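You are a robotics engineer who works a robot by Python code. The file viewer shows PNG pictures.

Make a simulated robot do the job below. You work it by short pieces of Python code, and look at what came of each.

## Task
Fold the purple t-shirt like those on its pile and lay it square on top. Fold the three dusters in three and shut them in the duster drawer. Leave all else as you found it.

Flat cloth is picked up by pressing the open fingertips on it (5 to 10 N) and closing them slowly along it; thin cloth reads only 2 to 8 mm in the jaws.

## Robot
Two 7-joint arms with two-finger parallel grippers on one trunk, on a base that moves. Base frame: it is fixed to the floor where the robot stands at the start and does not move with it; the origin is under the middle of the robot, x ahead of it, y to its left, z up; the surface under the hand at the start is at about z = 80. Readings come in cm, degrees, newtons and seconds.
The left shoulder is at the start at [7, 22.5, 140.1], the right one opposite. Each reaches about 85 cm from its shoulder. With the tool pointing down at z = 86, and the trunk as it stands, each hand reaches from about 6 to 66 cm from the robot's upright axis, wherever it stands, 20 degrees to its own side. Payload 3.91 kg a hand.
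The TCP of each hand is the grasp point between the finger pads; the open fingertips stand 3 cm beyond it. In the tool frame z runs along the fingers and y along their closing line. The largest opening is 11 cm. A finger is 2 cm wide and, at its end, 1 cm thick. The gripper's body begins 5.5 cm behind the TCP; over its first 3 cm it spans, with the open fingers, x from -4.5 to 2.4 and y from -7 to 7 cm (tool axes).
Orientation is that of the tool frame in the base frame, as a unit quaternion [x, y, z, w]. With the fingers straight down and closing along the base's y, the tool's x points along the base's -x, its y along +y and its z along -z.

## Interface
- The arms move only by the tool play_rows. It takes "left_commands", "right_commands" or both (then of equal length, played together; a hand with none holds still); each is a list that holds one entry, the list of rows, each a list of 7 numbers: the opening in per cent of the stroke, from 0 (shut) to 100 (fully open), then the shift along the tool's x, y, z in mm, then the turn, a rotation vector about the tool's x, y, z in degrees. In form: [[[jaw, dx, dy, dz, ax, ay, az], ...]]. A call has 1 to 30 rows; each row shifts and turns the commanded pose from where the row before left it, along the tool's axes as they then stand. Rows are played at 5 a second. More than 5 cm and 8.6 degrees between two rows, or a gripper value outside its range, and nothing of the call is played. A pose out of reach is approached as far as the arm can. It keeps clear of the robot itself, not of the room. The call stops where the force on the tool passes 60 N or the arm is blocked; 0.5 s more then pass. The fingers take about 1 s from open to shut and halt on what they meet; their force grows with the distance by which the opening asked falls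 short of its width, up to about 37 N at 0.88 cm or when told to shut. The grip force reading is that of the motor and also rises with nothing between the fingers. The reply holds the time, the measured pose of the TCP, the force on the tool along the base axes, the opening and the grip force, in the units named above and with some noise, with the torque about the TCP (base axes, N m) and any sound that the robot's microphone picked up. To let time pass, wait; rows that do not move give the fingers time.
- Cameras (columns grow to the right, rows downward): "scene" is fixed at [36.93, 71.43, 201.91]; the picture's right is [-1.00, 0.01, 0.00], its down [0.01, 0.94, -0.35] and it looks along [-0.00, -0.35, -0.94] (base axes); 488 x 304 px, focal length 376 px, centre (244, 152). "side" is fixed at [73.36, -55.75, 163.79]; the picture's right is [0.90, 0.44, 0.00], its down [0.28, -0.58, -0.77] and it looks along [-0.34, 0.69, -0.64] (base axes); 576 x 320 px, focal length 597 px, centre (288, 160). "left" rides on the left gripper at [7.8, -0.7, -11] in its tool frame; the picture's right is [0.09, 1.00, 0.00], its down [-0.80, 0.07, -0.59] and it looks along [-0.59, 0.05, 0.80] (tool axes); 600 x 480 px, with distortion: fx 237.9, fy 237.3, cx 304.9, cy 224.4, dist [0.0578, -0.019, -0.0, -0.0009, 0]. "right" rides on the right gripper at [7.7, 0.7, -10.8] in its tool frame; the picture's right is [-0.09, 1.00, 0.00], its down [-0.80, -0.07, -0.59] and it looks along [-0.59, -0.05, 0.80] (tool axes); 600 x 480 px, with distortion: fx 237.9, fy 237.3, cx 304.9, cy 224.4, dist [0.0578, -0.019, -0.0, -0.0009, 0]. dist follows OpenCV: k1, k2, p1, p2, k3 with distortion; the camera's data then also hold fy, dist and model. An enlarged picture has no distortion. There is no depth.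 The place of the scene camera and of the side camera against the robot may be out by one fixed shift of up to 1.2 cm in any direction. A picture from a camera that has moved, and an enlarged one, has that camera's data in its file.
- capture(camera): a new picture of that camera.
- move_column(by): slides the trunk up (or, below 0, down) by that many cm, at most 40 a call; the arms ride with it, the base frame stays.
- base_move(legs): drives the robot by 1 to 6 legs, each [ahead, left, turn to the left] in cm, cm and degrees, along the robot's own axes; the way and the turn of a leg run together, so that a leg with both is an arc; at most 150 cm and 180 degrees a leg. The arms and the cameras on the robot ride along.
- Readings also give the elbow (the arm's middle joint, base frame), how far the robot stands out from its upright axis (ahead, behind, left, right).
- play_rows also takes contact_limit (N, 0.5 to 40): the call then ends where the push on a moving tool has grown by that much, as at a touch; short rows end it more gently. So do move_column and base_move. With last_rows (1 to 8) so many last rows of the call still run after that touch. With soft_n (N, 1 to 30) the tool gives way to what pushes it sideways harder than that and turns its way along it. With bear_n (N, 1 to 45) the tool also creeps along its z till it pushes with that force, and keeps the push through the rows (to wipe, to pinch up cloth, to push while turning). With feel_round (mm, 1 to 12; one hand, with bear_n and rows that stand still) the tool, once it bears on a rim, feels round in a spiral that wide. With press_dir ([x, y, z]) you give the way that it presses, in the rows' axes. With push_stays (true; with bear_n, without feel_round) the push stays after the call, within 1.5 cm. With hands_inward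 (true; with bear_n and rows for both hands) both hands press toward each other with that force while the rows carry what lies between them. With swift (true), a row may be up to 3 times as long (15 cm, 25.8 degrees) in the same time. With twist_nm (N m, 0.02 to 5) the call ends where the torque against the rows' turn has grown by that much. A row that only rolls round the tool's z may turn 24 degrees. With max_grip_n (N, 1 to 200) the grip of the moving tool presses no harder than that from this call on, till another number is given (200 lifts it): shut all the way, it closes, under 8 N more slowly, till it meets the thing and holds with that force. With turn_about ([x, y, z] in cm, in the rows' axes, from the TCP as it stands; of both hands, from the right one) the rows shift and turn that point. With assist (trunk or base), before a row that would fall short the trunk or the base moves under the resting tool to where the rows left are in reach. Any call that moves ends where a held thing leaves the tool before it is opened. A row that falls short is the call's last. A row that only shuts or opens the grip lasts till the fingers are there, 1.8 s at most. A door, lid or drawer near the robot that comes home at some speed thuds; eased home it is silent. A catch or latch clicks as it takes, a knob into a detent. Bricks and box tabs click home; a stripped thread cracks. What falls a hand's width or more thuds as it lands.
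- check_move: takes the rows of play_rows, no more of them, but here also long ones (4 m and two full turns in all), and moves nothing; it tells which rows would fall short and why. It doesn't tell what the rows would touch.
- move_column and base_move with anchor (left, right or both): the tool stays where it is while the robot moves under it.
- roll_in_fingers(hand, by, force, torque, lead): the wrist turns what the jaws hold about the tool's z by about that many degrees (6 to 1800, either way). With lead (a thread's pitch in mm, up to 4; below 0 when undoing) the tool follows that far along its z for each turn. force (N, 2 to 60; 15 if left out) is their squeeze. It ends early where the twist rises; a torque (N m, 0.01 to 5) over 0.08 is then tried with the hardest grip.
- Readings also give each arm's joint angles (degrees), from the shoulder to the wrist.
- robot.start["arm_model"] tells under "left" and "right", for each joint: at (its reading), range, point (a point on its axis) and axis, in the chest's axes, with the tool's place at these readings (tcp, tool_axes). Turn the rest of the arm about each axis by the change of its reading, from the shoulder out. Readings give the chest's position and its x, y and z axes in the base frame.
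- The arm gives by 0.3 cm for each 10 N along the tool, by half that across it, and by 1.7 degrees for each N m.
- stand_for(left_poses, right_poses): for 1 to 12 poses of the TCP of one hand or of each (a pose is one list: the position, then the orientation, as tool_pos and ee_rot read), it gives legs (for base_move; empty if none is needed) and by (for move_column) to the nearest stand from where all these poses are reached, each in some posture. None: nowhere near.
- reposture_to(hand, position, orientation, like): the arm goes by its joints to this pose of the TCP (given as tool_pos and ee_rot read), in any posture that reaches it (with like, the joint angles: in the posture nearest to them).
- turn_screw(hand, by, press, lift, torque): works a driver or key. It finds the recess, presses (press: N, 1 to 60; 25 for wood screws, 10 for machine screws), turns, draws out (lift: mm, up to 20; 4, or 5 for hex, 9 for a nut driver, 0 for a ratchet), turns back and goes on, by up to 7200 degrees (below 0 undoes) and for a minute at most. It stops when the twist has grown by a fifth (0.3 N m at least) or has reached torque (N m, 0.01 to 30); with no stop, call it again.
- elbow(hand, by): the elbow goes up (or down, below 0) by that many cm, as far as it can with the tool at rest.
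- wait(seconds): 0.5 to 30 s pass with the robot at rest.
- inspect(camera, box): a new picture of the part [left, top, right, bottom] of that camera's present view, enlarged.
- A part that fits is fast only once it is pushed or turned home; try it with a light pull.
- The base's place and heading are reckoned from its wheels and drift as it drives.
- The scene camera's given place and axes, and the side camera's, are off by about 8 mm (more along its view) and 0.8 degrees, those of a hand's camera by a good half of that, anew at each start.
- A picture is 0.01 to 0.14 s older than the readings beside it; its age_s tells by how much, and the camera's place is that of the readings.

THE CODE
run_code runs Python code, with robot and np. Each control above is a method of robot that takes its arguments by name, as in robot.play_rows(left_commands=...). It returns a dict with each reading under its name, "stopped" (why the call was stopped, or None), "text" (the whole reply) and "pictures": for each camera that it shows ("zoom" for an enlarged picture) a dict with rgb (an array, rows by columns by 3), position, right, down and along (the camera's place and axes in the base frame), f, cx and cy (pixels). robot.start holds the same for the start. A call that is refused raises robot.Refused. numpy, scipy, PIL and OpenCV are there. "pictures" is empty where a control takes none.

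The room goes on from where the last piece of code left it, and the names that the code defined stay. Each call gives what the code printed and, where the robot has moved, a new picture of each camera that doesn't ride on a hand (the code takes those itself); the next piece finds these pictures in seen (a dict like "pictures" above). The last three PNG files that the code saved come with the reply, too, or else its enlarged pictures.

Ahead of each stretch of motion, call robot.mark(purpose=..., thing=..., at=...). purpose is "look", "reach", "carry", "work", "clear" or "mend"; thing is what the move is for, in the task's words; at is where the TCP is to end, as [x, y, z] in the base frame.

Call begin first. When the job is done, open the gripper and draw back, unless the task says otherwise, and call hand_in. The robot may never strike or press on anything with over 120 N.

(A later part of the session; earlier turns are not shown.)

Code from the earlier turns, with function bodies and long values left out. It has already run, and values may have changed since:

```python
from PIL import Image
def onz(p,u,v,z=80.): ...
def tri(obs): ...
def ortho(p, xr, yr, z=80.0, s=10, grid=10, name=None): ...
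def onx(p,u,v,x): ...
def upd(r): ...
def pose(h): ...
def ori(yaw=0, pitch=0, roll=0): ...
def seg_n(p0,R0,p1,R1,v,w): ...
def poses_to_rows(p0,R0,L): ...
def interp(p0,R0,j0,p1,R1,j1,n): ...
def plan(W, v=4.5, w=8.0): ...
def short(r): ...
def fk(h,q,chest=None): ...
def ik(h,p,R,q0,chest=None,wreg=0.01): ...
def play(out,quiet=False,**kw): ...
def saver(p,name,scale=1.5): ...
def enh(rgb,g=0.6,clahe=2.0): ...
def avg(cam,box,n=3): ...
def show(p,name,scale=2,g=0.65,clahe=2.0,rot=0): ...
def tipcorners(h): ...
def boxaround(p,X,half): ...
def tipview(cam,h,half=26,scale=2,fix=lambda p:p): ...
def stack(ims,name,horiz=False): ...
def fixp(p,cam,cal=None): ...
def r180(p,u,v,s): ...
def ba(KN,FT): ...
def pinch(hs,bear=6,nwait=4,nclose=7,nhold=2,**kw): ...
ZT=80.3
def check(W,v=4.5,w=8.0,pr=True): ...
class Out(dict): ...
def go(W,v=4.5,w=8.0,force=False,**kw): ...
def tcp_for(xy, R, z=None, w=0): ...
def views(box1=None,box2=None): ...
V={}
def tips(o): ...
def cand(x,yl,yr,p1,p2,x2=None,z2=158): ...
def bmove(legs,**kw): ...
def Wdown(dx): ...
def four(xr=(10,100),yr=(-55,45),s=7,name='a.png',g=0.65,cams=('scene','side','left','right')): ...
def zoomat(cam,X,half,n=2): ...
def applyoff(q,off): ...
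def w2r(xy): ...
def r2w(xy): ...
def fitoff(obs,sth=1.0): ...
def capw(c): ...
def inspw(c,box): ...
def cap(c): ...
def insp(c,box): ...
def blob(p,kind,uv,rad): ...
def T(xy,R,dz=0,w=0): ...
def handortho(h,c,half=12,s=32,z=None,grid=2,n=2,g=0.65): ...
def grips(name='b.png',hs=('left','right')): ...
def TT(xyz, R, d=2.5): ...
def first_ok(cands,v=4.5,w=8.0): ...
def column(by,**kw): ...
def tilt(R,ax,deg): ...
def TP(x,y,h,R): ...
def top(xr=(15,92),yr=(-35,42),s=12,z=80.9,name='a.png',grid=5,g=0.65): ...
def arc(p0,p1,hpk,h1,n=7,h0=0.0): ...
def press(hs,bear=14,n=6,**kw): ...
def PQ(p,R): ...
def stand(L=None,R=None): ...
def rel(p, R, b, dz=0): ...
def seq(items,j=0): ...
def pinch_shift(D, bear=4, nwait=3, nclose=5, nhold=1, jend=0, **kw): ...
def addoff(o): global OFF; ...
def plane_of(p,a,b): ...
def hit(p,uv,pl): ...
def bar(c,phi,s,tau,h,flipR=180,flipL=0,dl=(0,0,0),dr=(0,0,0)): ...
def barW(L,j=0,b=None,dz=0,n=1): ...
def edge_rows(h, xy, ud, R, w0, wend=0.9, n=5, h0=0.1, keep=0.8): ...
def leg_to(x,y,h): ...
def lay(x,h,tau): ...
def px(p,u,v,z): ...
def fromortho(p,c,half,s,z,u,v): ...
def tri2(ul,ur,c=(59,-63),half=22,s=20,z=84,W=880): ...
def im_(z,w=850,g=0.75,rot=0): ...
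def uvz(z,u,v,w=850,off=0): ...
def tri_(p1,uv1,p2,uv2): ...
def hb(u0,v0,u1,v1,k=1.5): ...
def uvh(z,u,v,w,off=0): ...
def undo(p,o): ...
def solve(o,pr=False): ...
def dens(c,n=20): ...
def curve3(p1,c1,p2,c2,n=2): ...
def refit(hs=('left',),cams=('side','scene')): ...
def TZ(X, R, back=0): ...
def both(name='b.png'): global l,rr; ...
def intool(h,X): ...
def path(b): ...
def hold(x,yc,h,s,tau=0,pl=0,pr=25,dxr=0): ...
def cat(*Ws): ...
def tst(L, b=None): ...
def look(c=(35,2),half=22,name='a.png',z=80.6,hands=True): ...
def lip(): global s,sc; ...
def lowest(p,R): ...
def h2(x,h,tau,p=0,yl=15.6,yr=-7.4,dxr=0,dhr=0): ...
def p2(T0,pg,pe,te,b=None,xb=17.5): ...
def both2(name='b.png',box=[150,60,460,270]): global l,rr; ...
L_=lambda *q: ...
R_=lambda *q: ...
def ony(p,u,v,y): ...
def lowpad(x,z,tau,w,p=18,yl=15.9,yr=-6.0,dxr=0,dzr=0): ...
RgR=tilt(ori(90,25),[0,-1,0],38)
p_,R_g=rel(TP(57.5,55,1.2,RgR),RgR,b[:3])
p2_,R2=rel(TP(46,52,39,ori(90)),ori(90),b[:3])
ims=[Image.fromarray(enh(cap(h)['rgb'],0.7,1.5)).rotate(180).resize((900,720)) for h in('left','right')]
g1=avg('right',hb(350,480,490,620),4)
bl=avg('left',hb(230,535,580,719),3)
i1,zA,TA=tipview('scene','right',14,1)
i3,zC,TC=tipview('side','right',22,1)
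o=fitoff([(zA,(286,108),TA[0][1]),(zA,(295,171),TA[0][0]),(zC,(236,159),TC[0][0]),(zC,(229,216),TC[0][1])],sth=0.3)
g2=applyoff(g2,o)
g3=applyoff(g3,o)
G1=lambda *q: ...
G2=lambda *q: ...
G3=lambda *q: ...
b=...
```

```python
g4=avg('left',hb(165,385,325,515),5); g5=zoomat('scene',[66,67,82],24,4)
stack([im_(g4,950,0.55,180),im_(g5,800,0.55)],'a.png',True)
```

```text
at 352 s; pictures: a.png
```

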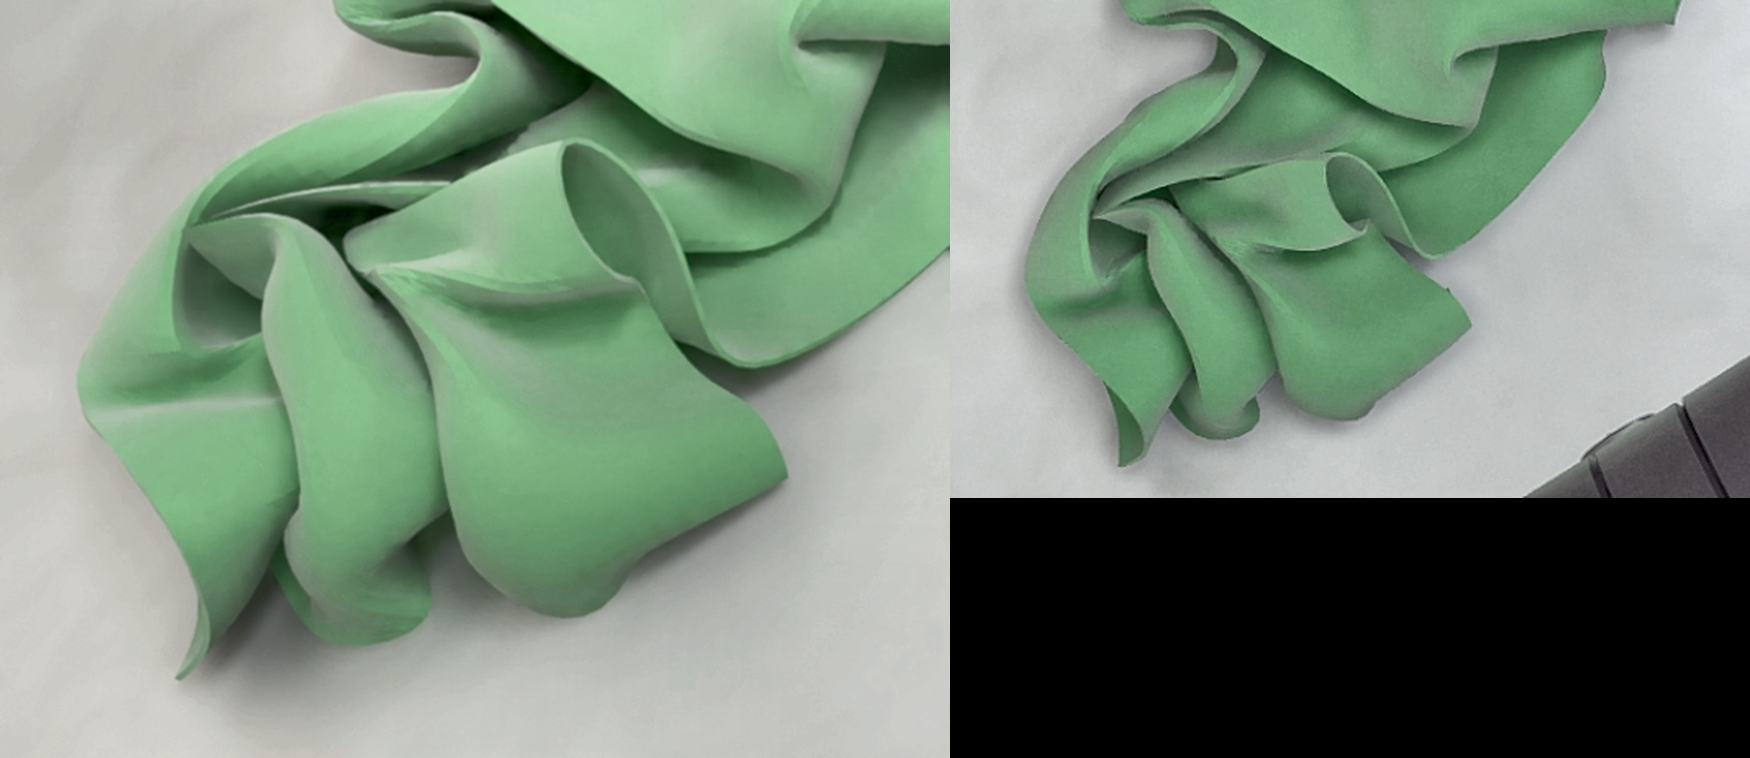

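```python
g6=zoomat('side',[70.5,71,82],20,4); g7=avg('right',hb(450,450,540,530),4)
stack([im_(g6,900,0.6),im_(g7,600,0.6,180)],'a.png',True)
G4=lambda *q:uvh(g4,*q,950); G5=lambda *q:uvz(g5,*q,800,950)
print('C',[np.round(x,2) for x in tri([(g4,)+G4(178,680),(g5,)+G5(1120,466)])])
print('D',[np.round(x,2) for x in tri([(g4,)+G4(787,477),(g5,)+G5(1471,325)])])
print(curve3(g5,[G5(*q) for q in[(1120,466),(1117,420),(1105,382),(1075,350),(1040,320)]],g4,[G4(*q) for q in[(178,680),(195,645),(199,600),(180,550),(130,470),(88,420)]],2).round(2))
print(curve3(g5,[G5(*q) for q in[(1120,466),(1143,458),(1160,425),(1178,392)]],g4,[G4(*q) for q in[(178,680),(210,652),(245,605),(283,545)]],2).round(2))
```

```text
C [array([72.6 , 73.46, 79.88]), array([0.07, 0.07])]
D [array([62.58, 68.83, 79.83]), array([0.06, 0.06])]
[[7.247e+01 7.340e+01 8.013e+01 1.000e-02]
 [7.272e+01 7.276e+01 7.981e+01 0.000e+00]
 [7.275e+01 7.211e+01 8.019e+01 1.000e-02]
 [7.253e+01 7.162e+01 8.170e+01 0.000e+00]
 [7.197e+01 7.122e+01 8.442e+01 1.200e-01]
 [7.285e+01 7.078e+01 8.328e+01 1.500e-01]
 [7.375e+01 7.033e+01 8.211e+01 1.700e-01]
 [7.474e+01 6.987e+01 8.087e+01 1.300e-01]
 [7.575e+01 6.940e+01 7.959e+01 9.000e-02]]
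[[7.254e+01 7.340e+01 7.992e+01 1.000e-02]
 [7.208e+01 7.327e+01 8.034e+01 1.000e-02]
 [7.162e+01 7.315e+01 8.082e+01 0.000e+00]
 [7.141e+01 7.269e+01 8.091e+01 1.000e-02]
 [7.117e+01 7.221e+01 8.110e+01 1.000e-02]
 [7.091e+01 7.175e+01 8.132e+01 2.000e-02]
 [7.074e+01 7.132e+01 8.141e+01 1.500e-01]]
at 352 s; pictures: a.png
```

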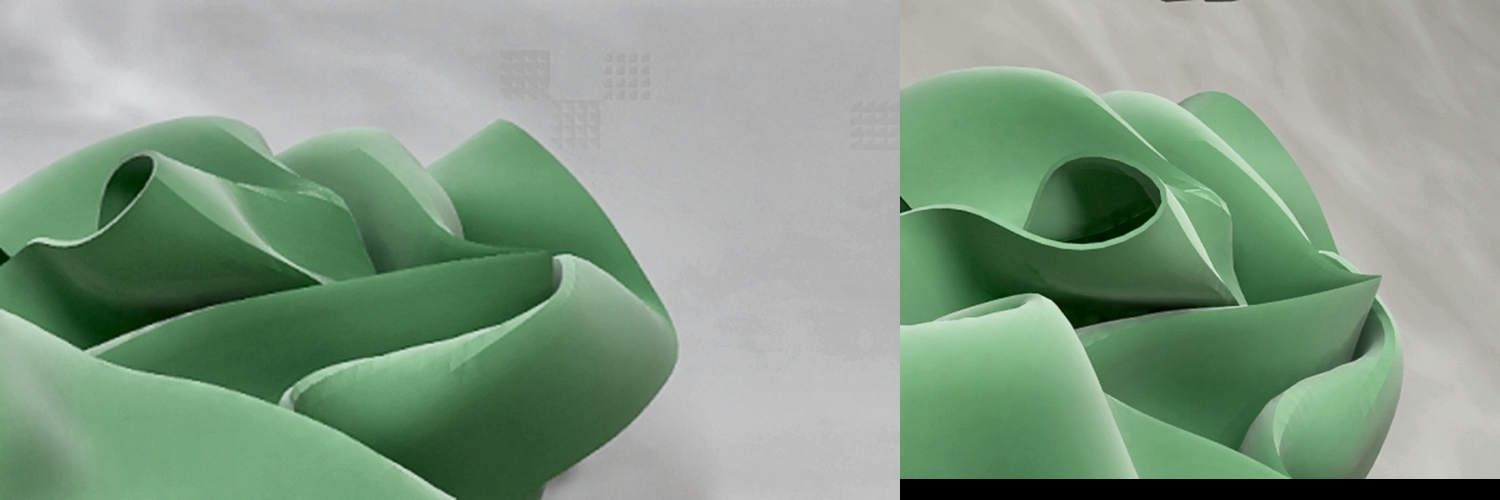

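```python
G6=lambda *q:uvz(g6,*q,900)
print(curve3(g6,[G6(*q) for q in[(502,120),(540,150),(580,190),(625,255),(660,310),(678,350)]],g5,[G5(*q) for q in[(1117,420),(1105,382),(1075,350),(1040,320),(1025,280)]],1).round(2))
print(curve3(g6,[G6(*q) for q in[(502,120),(540,150),(580,190),(625,255),(660,310),(678,350)]],g4,[G4(*q) for q in[(195,645),(199,600),(180,550),(130,470),(88,420),(78,380)]],1).round(2))
I,_=ortho(dict(g5,rgb=enh(g5['rgb'],0.55,1.5)),(62,78),(62,78),z=82,s=50,grid=1); I.save('a.png')
```

```text
[[7.101e+01 7.211e+01 8.444e+01 7.800e-01]
 [7.150e+01 7.217e+01 8.387e+01 1.700e-01]
 [7.232e+01 7.096e+01 8.401e+01 1.000e-02]
 [7.339e+01 7.023e+01 8.341e+01 2.000e-02]
 [7.427e+01 6.973e+01 8.281e+01 1.000e-02]
 [7.477e+01 6.951e+01 8.224e+01 0.000e+00]]
[[7.062e+01 7.269e+01 8.389e+01 1.000e-02]
 [7.144e+01 7.187e+01 8.402e+01 1.000e-02]
 [7.232e+01 7.114e+01 8.390e+01 2.000e-02]
 [7.340e+01 7.047e+01 8.326e+01 1.000e-02]
 [7.426e+01 6.996e+01 8.266e+01 1.000e-02]
 [7.477e+01 6.970e+01 8.211e+01 0.000e+00]]
at 352 s; pictures: a.png
```

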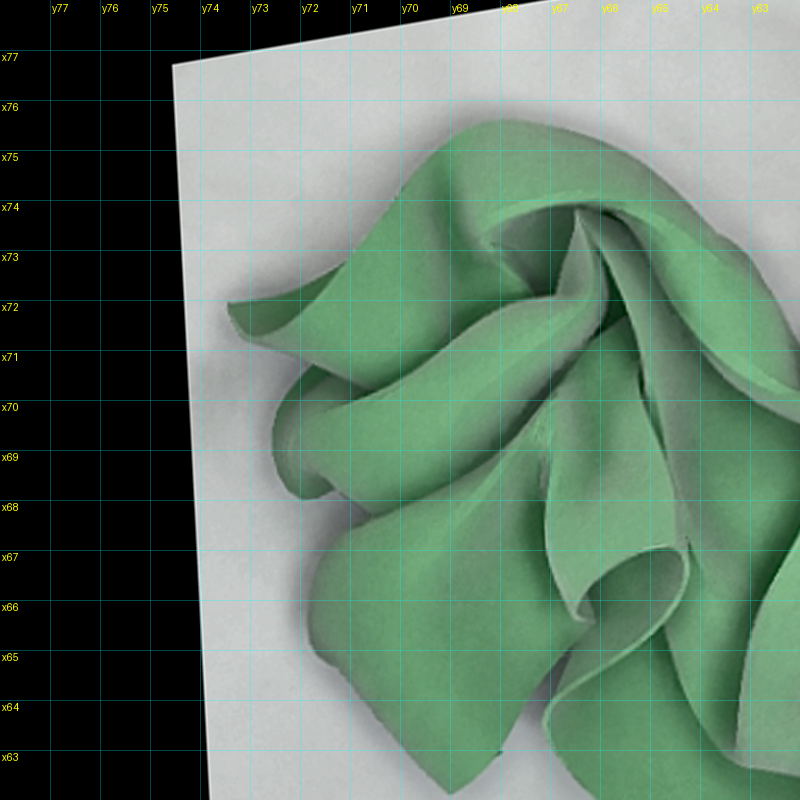

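```python
Rp=tilt(ori(88,4),[0,-1,0],5)
W={'right':[(TP(55.5,54,6,tilt(ori(88,10),[0,-1,0],14)),tilt(ori(88,10),[0,-1,0],14),27),(TP(57.0,55.0,3.0,Rp),Rp,27)]}
robot.mark(purpose='reach',thing='green duster',at=TP(57.0,55.0,0.3,Rp).round(1).tolist())
r=go(W,v=3.5)
def one(h,name='a.png',box=[200,60,410,250],sideX=None,half=25):
    z=avg(h,box,2); V[h+'c']=z; ims=[im_(z,850,0.6,180)]
    if sideX is not None: V['sidec']=zoomat('side',sideX,half,2); ims.append(im_(V['sidec'],850,0.6))
    stack(ims,name,True); return z
z=one('right',sideX=[57,55,82])
```

```text
t=355.5 stopped=None
  l p=[45.51, 76.93, 108.3] z^=[-0.0, 0.0, -1.0] F=[0.4, 1.0, 1.3] w=3.65 gf=0.1 J=[100.6, 44.9, -114.1, 99.3, -72.6, 4.4, 52.9]
  r p=[56.99, 55.09, 86.06] z^=[0.08, 0.07, -0.99] F=[-0.9, -2.6, 0.2] w=2.97 gf=0.0 J=[47.7, -14.8, -21.8, 16.2, -15.4, -58.0, -49.0]
  TEXT: right joints allow a turn about the tool's z of: [10.0, -130.0]
at 356 s; pictures: scene, side, a.png
```

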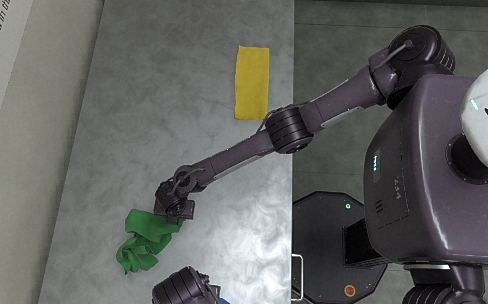

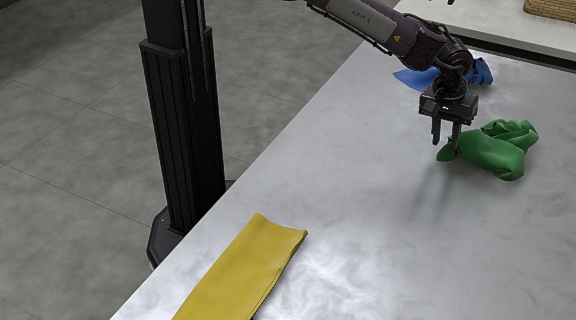

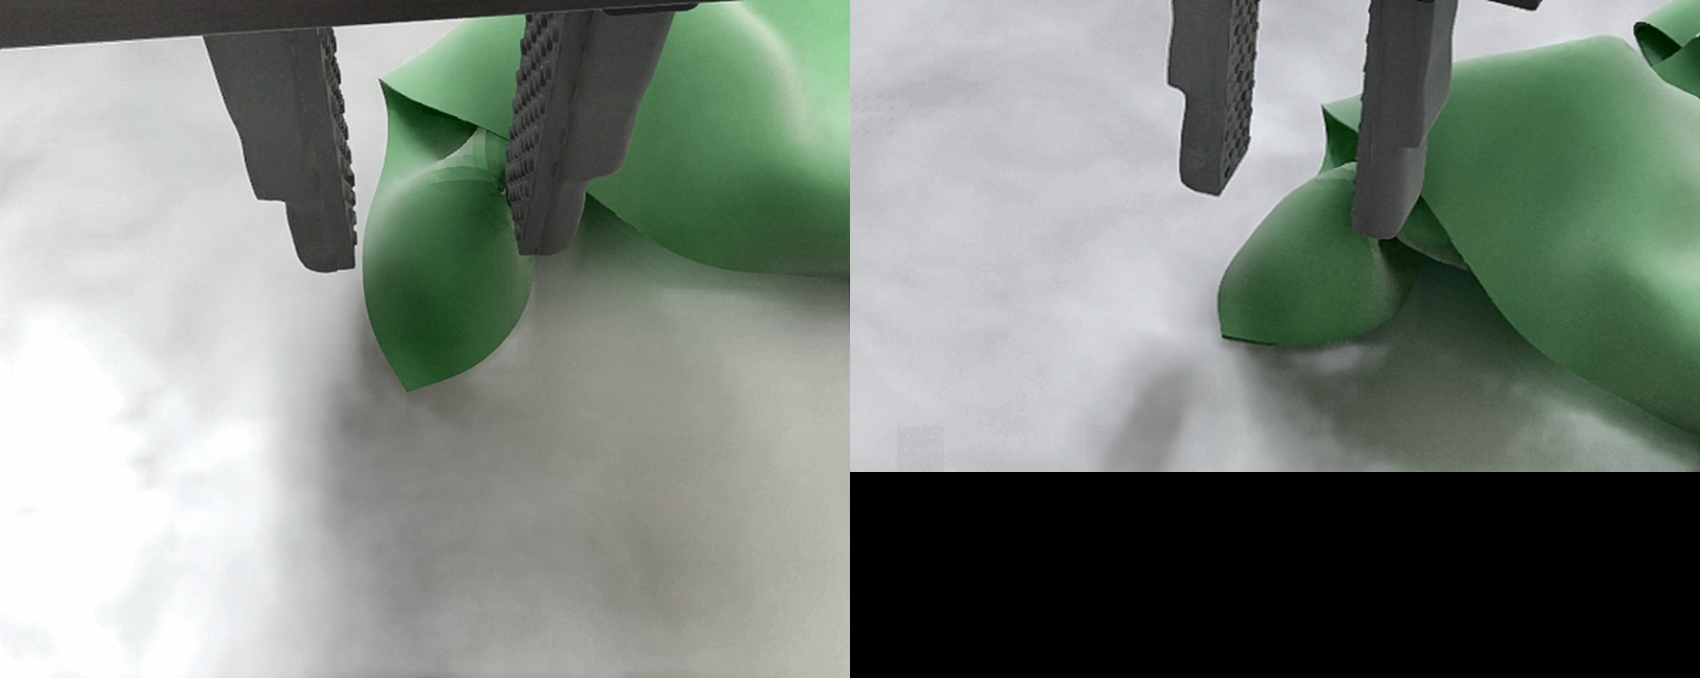

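```python
for nm,a,b in[('A',(407,391),(1222,338))]:
    print(nm,[np.round(x,2) for x in tri([(z,)+uvh(z,*a,850),(V['sidec'],)+uvz(V['sidec'],*b,850,850)])])
print(np.round([onz(z,*uvh(z,u,v,850),80.5) for u,v in[(407,391),(380,345),(364,280),(368,220),(450,378),(500,345),(528,300)]],2).tolist())
check({'right':[(TP(56.75,55.0,-0.3,Rp),Rp,24)]})
```

```text
A [array([56.63, 52.88, 80.3 ]), array([0.05, 0.05])]
[[56.57, 52.78, 80.5], [56.14, 53.73, 80.5], [55.93, 55.14, 80.5], [56.12, 56.56, 80.5], [57.4, 52.96, 80.5], [58.47, 53.53, 80.5], [59.2, 54.43, 80.5]]
CHECK: right hand would fall short: row 1 (row 1: the arm would meet the robot's body; short by 2.2 cm and 0.0 degrees; the last pose is in reach with the trunk moved by -15.0 cm; with assist the robot looks for a place from which the rows are in reach)
at 356 s; pictures: scene, side
```

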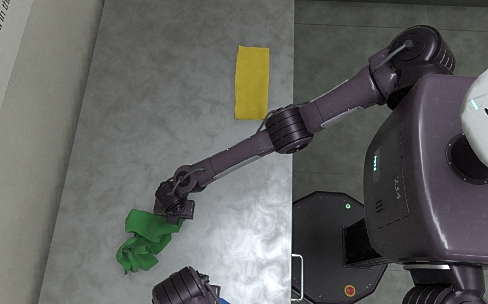

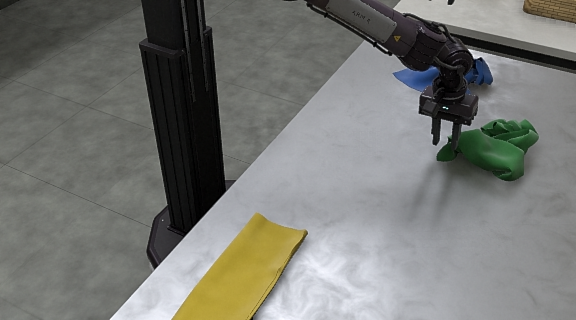

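```python
r=bmove([[7,3,0]],anchor='right')
z=one('right',sideX=[57,55,82])
print(np.round([onz(z,*uvh(z,u,v,850),80.5) for u,v in[(407,391)]],2).tolist())
check({'right':[(TP(56.75,55.0,-0.3,Rp),Rp,24)]})
```

```text
t=357.7 stopped=None
  l p=[52.49, 80.11, 108.31] z^=[-0.0, 0.0, -1.0] F=[0.7, 1.3, 2.1] w=3.65 gf=0.1 J=[100.6, 44.9, -114.1, 99.2, -72.6, 4.4, 52.8]
  r p=[56.73, 55.14, 86.25] z^=[0.09, 0.07, -0.99] F=[0.9, 0.6, 0.9] w=2.97 gf=0.1 J=[22.3, -4.3, -23.5, 58.8, -23.6, -73.2, -41.7]
  base [3.54, 57.32, -0.0] chest [4.38, 57.56, 140.09]
[[56.34, 52.9, 80.5]]
CHECK: every row is in reach
at 358 s; pictures: scene, side, a.png
```

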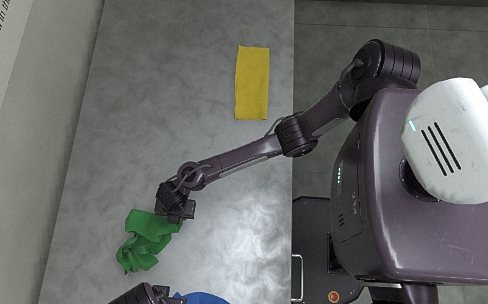

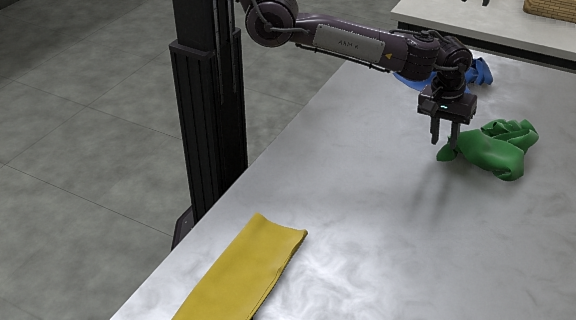

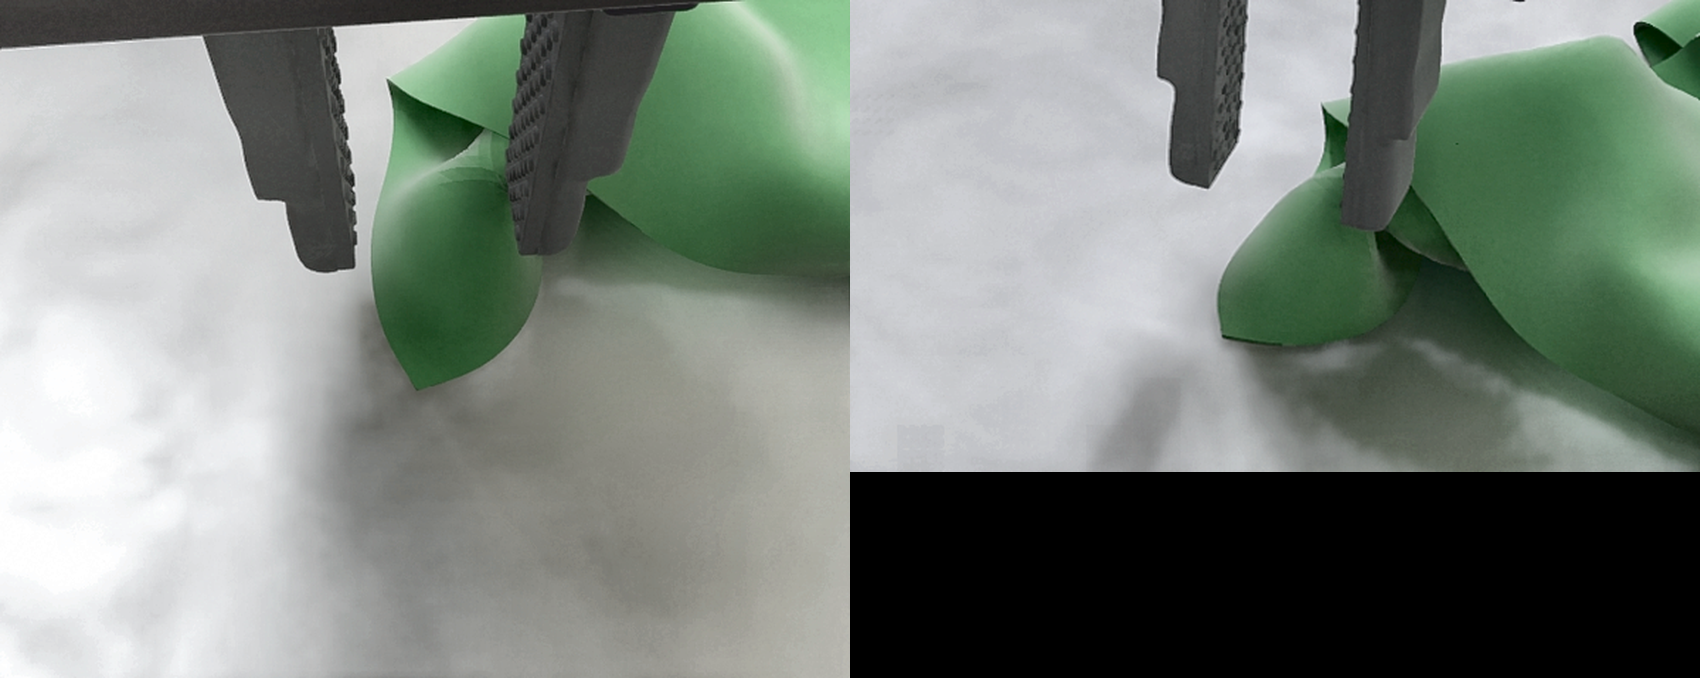

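```python
r=go({'right':[(TP(56.5,55.1,0.45,Rp),Rp,24,5)]})
z=one('right',box=[230,100,380,230],sideX=[57,55,82],half=20)
```

```text
t=359.8 stopped=None
  l p=[52.53, 80.08, 108.28] z^=[-0.0, 0.0, -1.0] F=[1.2, 1.3, 2.3] w=3.65 gf=0.1 J=[100.5, 44.8, -114.1, 99.0, -72.5, 4.5, 52.7]
  r p=[56.32, 54.84, 83.65] z^=[0.09, 0.07, -0.99] F=[-1.4, -0.4, 3.3] w=2.68 gf=0.0 J=[23.0, -3.8, -25.3, 53.9, -21.9, -68.6, -42.2]
  TEXT: right joints allow a turn about the tool's z of: [30.0, -250.0]
at 360 s; pictures: scene, side, a.png
```

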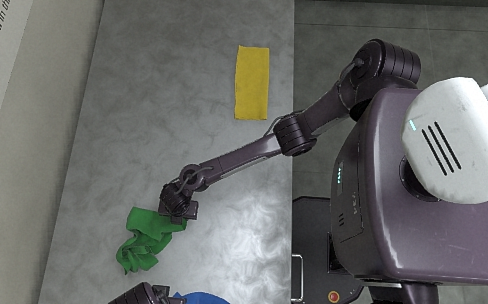

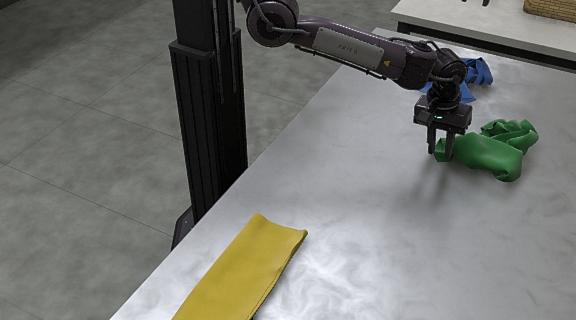

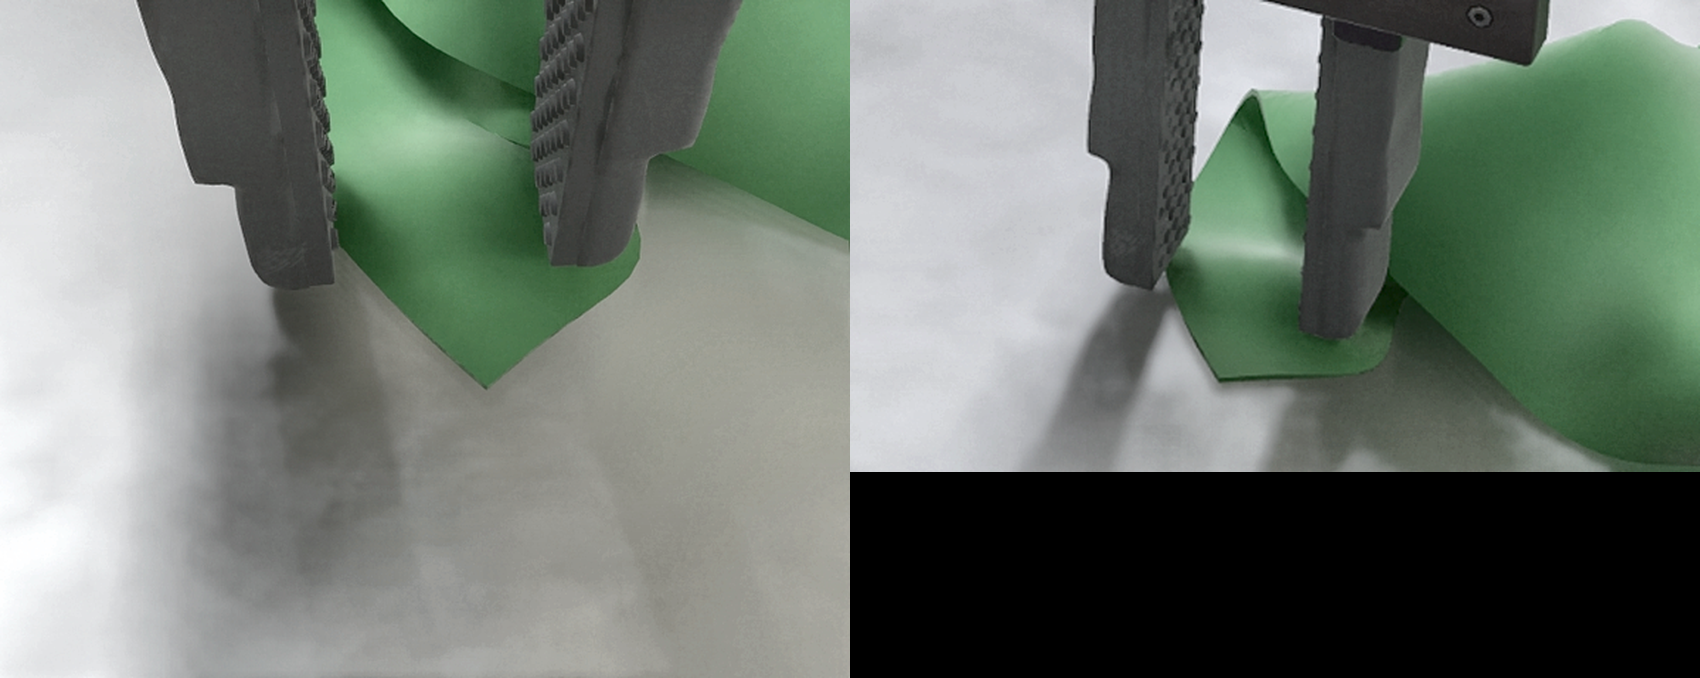

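```python
r=pinch(['right'],bear=5,nwait=3,nclose=5,nhold=5,max_grip_n=10)
z=one('right',box=[230,100,380,230],sideX=[57,55,82],half=20)
```

```text
t=363.7 stopped=None
  l p=[52.54, 80.09, 108.28] z^=[-0.0, 0.0, -1.0] F=[1.2, 1.8, 1.7] w=3.65 gf=0.1 J=[100.5, 44.8, -114.1, 98.9, -72.5, 4.5, 52.7]
  r p=[56.35, 54.87, 83.23] z^=[0.09, 0.07, -0.99] F=[-1.7, -0.9, 4.5] w=0.0 gf=29.3 J=[23.4, -3.8, -25.8, 52.8, -21.6, -67.5, -42.2]
  TEXT: right joints allow a turn about the tool's z of: [30.0, -250.0]
at 364 s; pictures: scene, side, a.png
```

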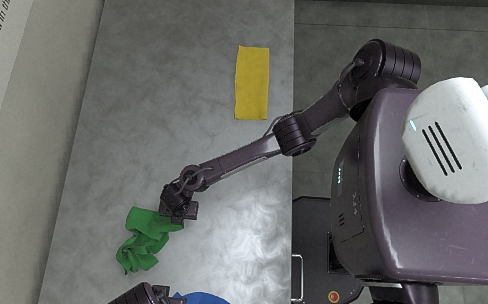

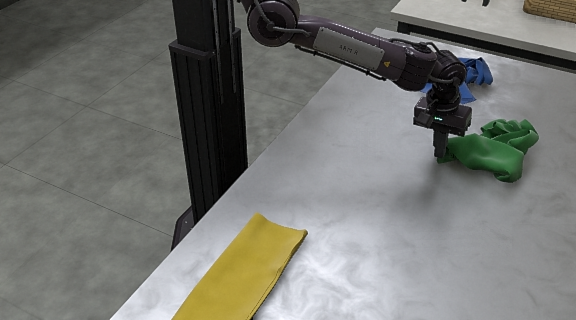

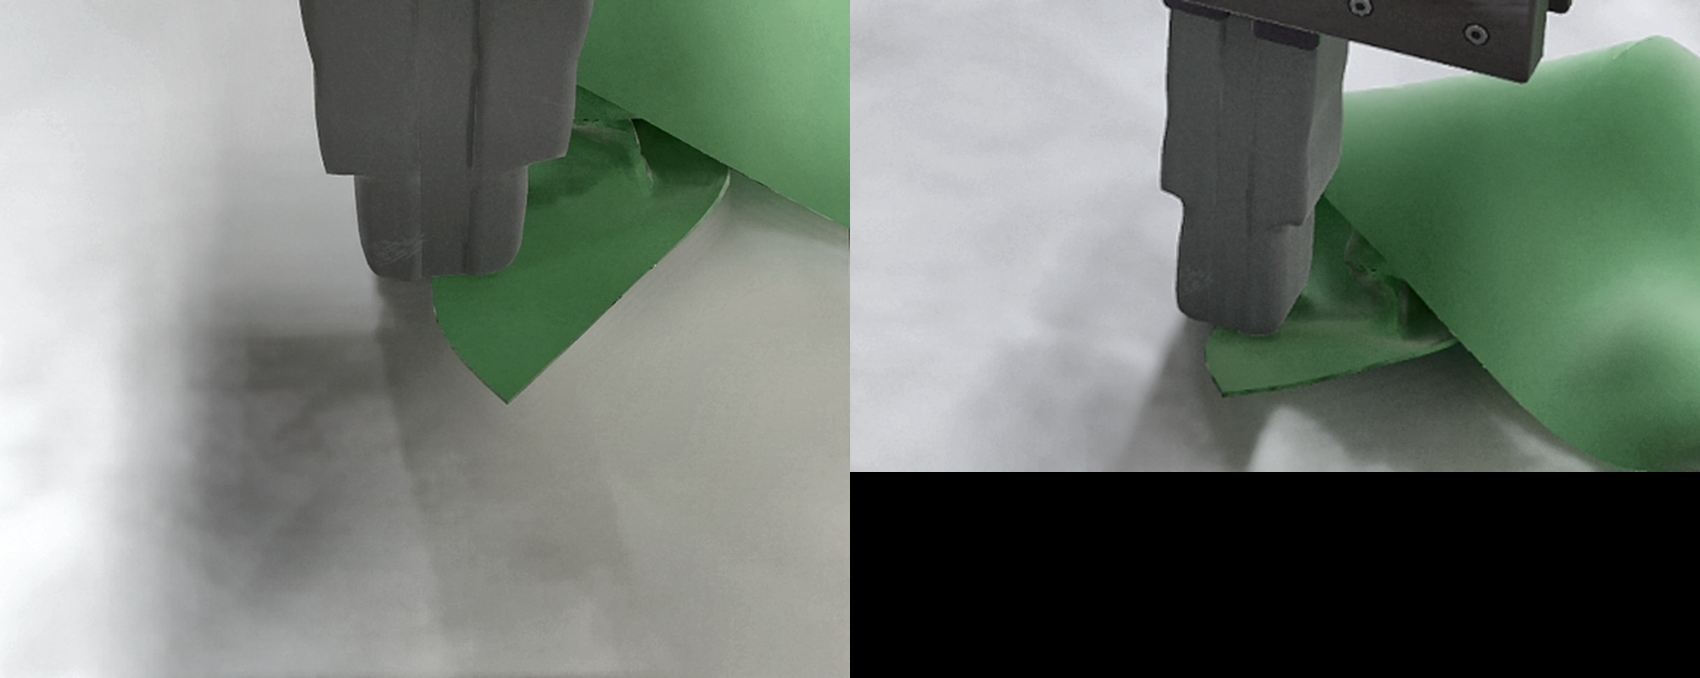

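```python
robot.mark(purpose='mend',thing='green duster',at=[57,55,86.5])
Rv=ori(88)
r=go({'right':[(TP(56.4,55.0,1.5,Rp),Rp,0,1),(TP(57.2,55.0,3.2,Rv),Rv,33,3)]})
z=one('right',box=[200,60,410,250],sideX=[58,56,82],half=22)
I=handortho('right',(58,57),half=7,s=55,z=80.6,grid=1); I.save('b.png')
```

```text
t=364.9 stopped=None
  l p=[52.52, 80.07, 108.29] z^=[-0.0, 0.0, -1.0] F=[0.1, 0.6, 0.8] w=3.65 gf=0.0 J=[100.5, 44.9, -114.1, 99.1, -72.6, 4.5, 52.8]
  r p=[57.21, 54.93, 86.41] z^=[0.0, 0.01, -1.0] F=[-1.4, -0.3, -0.6] w=3.61 gf=0.0 J=[27.3, -6.7, -22.5, 51.4, -23.6, -77.6, -41.7]
  TEXT: right joints allow a turn about the tool's z of: [30.0, -240.0]
at 365 s; pictures: scene, side, a.png, b.png
```

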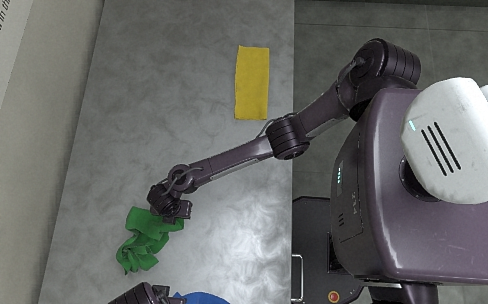

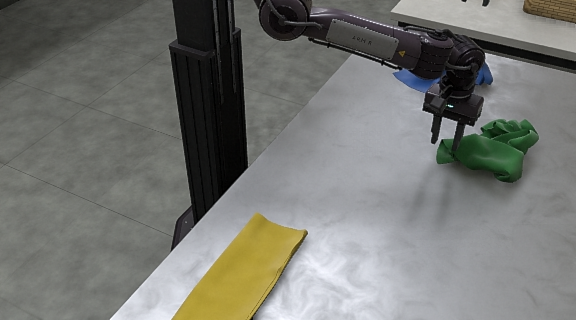

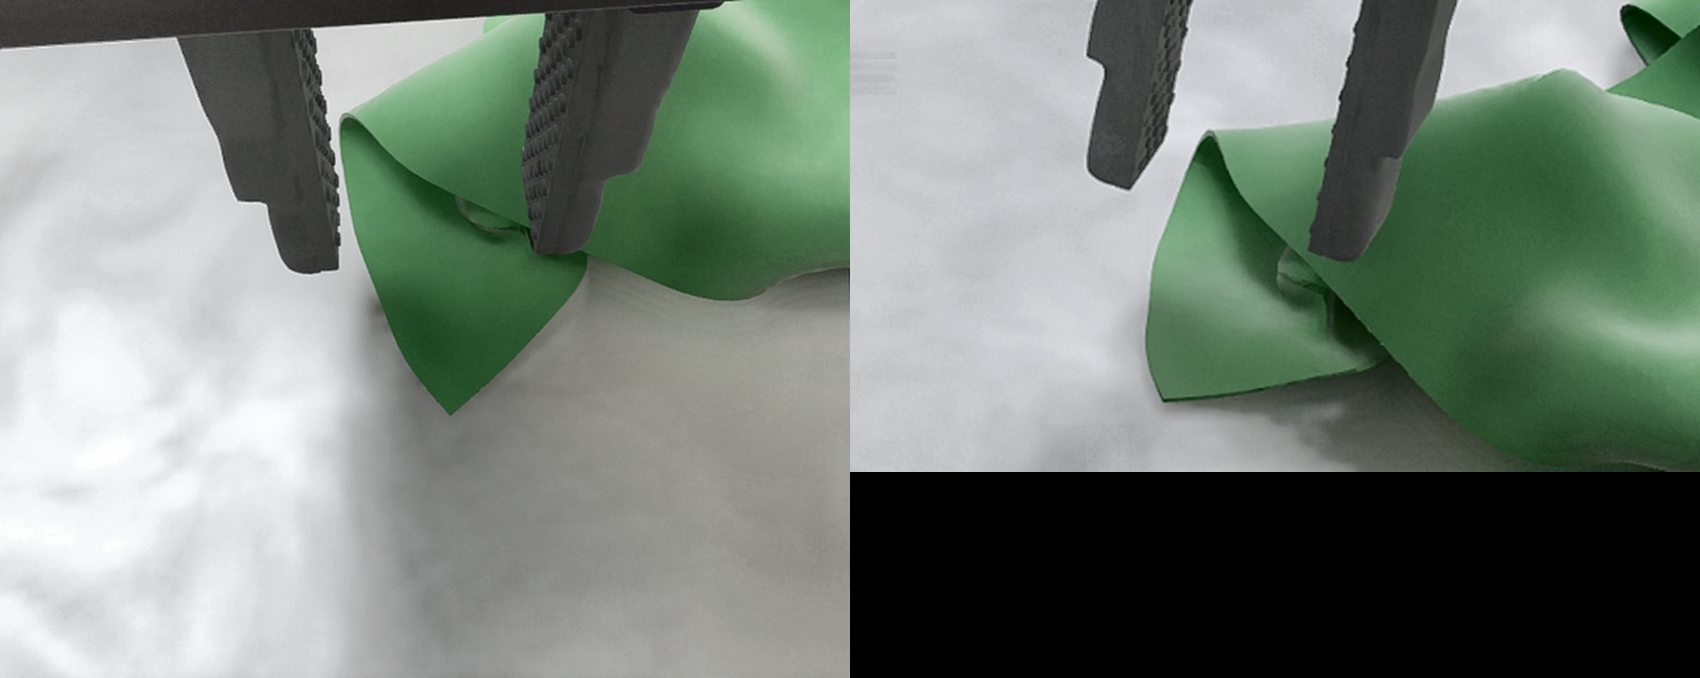

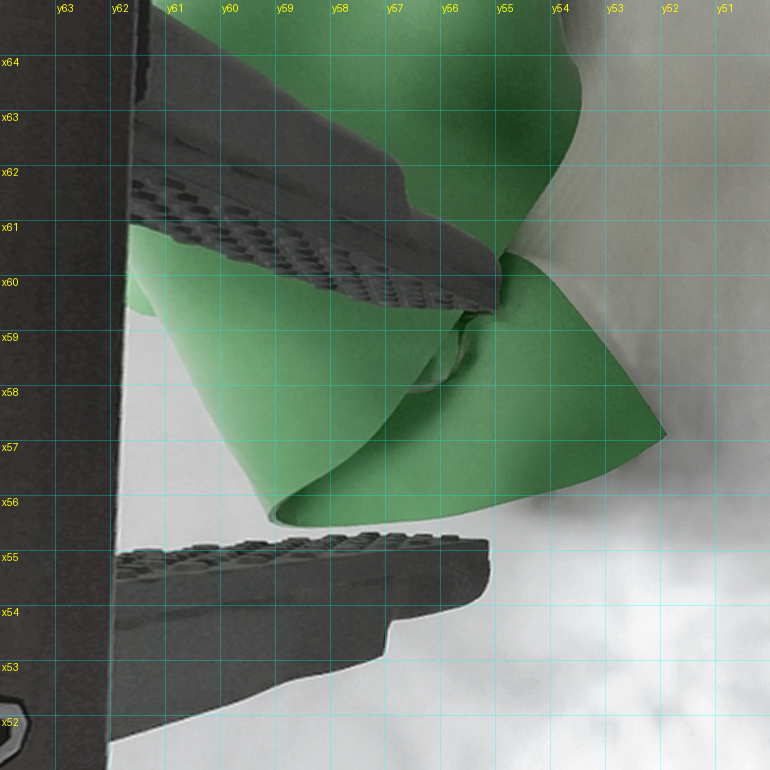

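```python
sd=V['sidec']; Zc=lambda *q:uvh(z,*q,850); Sd=lambda *q:uvz(sd,*q,850,850)
print('A',[np.round(x,2) for x in tri([(z,)+Zc(451,414),(sd,)+Sd(1163,401)])],'B',[np.round(x,2) for x in tri([(z,)+Zc(347,116),(sd,)+Sd(1210,132)])])
print(curve3(z,[Zc(*q) for q in[(451,414),(425,384),(400,345),(378,295),(358,240),(346,185),(340,135)]],sd,[Sd(*q) for q in[(1163,401),(1152,370),(1146,340),(1150,300),(1158,262),(1175,215),(1192,168),(1203,138)]],1).round(2))
lz=zoomat('left',[57,55,81],18,4); im_(lz,900,0.55,180).save('a.png')
```

```text
A [array([57.16, 52.04, 80.17]), array([0.03, 0.03])] B [array([55.85, 57.45, 82.92]), array([0.17, 0.17])]
[[5.684e+01 5.060e+01 8.510e+01 0.000e+00]
 [5.668e+01 5.248e+01 8.076e+01 0.000e+00]
 [5.632e+01 5.342e+01 8.045e+01 6.000e-02]
 [5.598e+01 5.515e+01 7.907e+01 1.000e-01]
 [5.556e+01 5.756e+01 7.717e+01 5.000e-02]
 [5.517e+01 6.197e+01 7.266e+01 0.000e+00]
 [5.539e+01 5.912e+01 7.973e+01 1.000e-02]]
at 365 s; pictures: a.png
```

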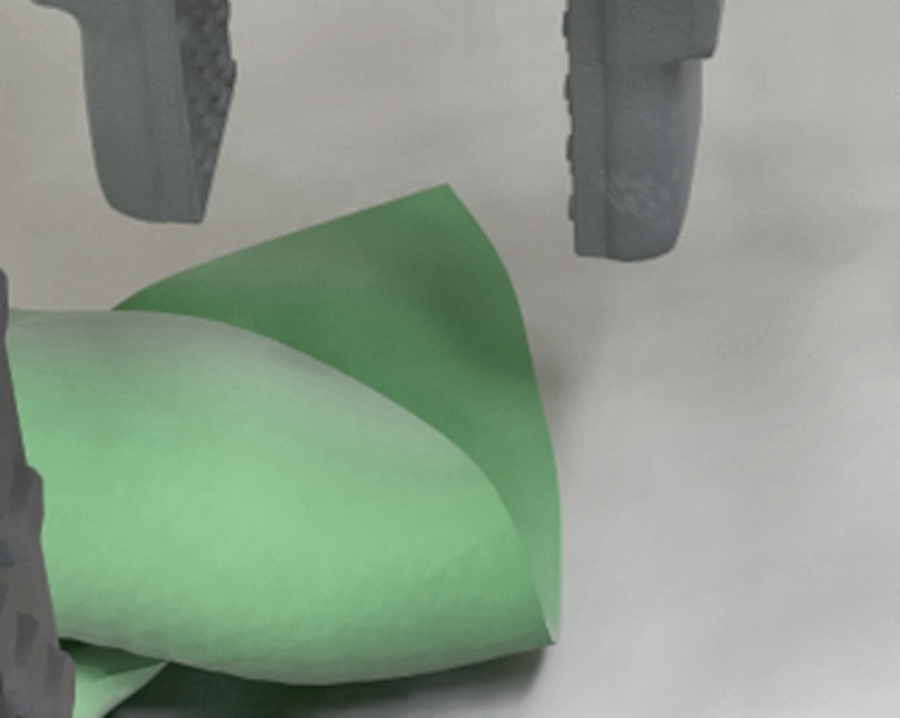

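```python
Lz=lambda *q:uvh(lz,*q,900)
print('A',[np.round(x,2) for x in tri([(z,)+Zc(451,414),(lz,)+Lz(447,184)])],'B',[np.round(x,2) for x in tri([(z,)+Zc(347,116),(lz,)+Lz(554,642)])])
print(curve3(z,[Zc(*q) for q in[(451,414),(425,384),(400,345),(378,295),(358,240),(346,185),(340,135)]],lz,[Lz(*q) for q in[(447,184),(480,225),(510,280),(528,345),(543,410),(556,480),(561,560),(556,640)]],2).round(2))
```

```text
A [array([57.24, 51.96, 80.45]), array([0.12, 0.12])] B [array([55.6 , 58.72, 81.04]), array([0.04, 0.04])]
[[5.713e+01 5.205e+01 8.012e+01 0.000e+00]
 [5.692e+01 5.237e+01 8.012e+01 0.000e+00]
 [5.671e+01 5.272e+01 8.002e+01 0.000e+00]
 [5.651e+01 5.317e+01 7.995e+01 0.000e+00]
 [5.630e+01 5.371e+01 7.966e+01 0.000e+00]
 [5.613e+01 5.432e+01 7.957e+01 0.000e+00]
 [5.594e+01 5.501e+01 7.935e+01 0.000e+00]
 [5.578e+01 5.593e+01 7.887e+01 3.000e-02]
 [5.567e+01 5.637e+01 7.944e+01 1.300e-01]
 [5.561e+01 5.680e+01 7.998e+01 1.500e-01]
 [5.555e+01 5.722e+01 8.050e+01 1.600e-01]
 [5.553e+01 5.759e+01 8.097e+01 1.200e-01]
 [5.550e+01 5.795e+01 8.143e+01 8.000e-02]]
at 365 s; pictures: none, as the robot has not moved
```

```python
print(curve3(z,[Zc(*q) for q in[(451,414),(500,370),(550,318),(580,282),(587,255)]],sd,[Sd(*q) for q in[(1163,401),(1215,397),(1270,387),(1340,372),(1375,368),(1392,360)]],2).round(2))
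print(curve3(z,[Zc(*q) for q in[(355,118),(395,160),(460,197),(525,225),(590,254),(660,285),(730,300),(775,285)]],sd,[Sd(*q) for q in[(1215,135),(1235,182),(1270,228),(1310,268),(1350,315),(1392,360),(1450,425),(1510,462),(1560,471)]],2).round(2))
```

```text
[[5.716e+01 5.204e+01 8.017e+01 6.000e-02]
 [5.767e+01 5.239e+01 8.018e+01 1.000e-02]
 [5.822e+01 5.275e+01 8.022e+01 1.000e-02]
 [5.878e+01 5.317e+01 8.030e+01 3.000e-02]
 [5.940e+01 5.361e+01 8.042e+01 3.000e-02]
 [5.976e+01 5.393e+01 8.046e+01 2.000e-02]
 [6.015e+01 5.426e+01 8.050e+01 0.000e+00]
 [6.033e+01 5.462e+01 8.035e+01 0.000e+00]
 [6.051e+01 5.499e+01 8.020e+01 1.000e-02]]
[[5.600e+01 5.735e+01 8.296e+01 3.200e-01]
 [5.629e+01 5.612e+01 8.390e+01 1.800e-01]
 [5.653e+01 5.507e+01 8.470e+01 6.000e-02]
 [5.709e+01 5.526e+01 8.364e+01 0.000e+00]
 [5.765e+01 5.497e+01 8.334e+01 1.000e-02]
 [5.826e+01 5.483e+01 8.293e+01 1.000e-02]
 [5.886e+01 5.458e+01 8.270e+01 1.000e-02]
 [5.944e+01 5.431e+01 8.249e+01 1.000e-02]
 [6.010e+01 5.414e+01 8.207e+01 1.000e-02]
 [6.075e+01 5.384e+01 8.184e+01 0.000e+00]
 [6.141e+01 5.354e+01 8.159e+01 1.000e-02]
 [6.237e+01 5.366e+01 8.070e+01 1.000e-02]
 [6.312e+01 5.351e+01 8.047e+01 0.000e+00]
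 [6.387e+01 5.381e+01 7.996e+01 0.000e+00]
 [6.440e+01 5.391e+01 7.997e+01 0.000e+00]]
at 365 s; pictures: none, as the robot has not moved
```

```python
addoff(np.array([-0.23,0.12,0]))
def edgepose(x,y,hd,pt,h=0.25):
    R=ori(hd,pt); return np.array([x,y,ZT+h])-R.apply([1.0,0,3.0]),R   # camera-side tip edge at (x,y,h)
drag=[(57.2,54.8,88,28),(56,49,78,26),(51,43,62,24),(43,38,45,22),(33,33.5,30,20),(25,30.5,24,20)]
W={'right':[edgepose(57.2,52.6,88,20,1.6)+(0,),edgepose(57.2,54.8,88,28,0.7)+(0,)]+[edgepose(*d)+(0,) for d in drag]+[edgepose(22,29.5,22,20)+(0,)]}
check(W); print([round(lowest(*w[:2]),1) for w in W['right']])
```

```text
OFF [-0.37  1.76  2.51]
CHECK: every row is in reach
[9.1, 7.3, 6.8, 7.3, 7.4, 7.6, 7.8, 7.8, 7.8]
at 365 s; pictures: scene, side
```

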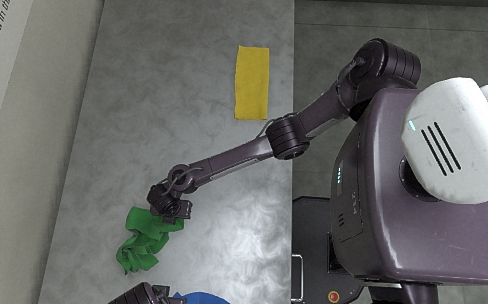

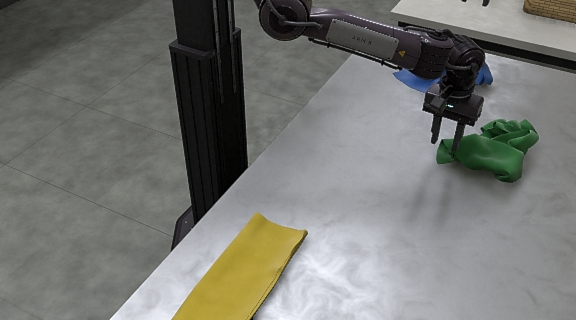

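```python
robot.mark(purpose='reach',thing='green duster',at=edgepose(57.5,54.8,88,28)[0].round(1).tolist())
r=go({'right':[edgepose(57.4,51.6,88,16,1.8)+(14,2),edgepose(57.5,52.6,88,26,0.9)+(5,3),edgepose(57.5,54.7,88,28,0.45)+(5,3)]},quiet=True)
r=press(['right'],bear=5,n=3)
z=one('right',box=[200,60,410,250],sideX=[58,56,82],half=22)
```

```text
TEXT: right joints allow a turn about the tool's z of: [10.0, -240.0]
t=368.4 stopped=None
  l p=[52.53, 80.08, 108.28] z^=[-0.0, 0.0, -1.0] F=[-0.4, -0.1, 0.8] w=3.65 gf=0.0 J=[100.5, 44.9, -114.1, 99.1, -72.5, 4.5, 52.7]
  r p=[57.55, 54.44, 83.35] z^=[0.02, 0.46, -0.89] F=[-0.7, -1.6, 0.2] w=0.59 gf=0.1 J=[26.4, -8.3, 5.5, 41.5, -39.5, -61.1, -53.8]
at 368 s; pictures: scene, side, a.png
```

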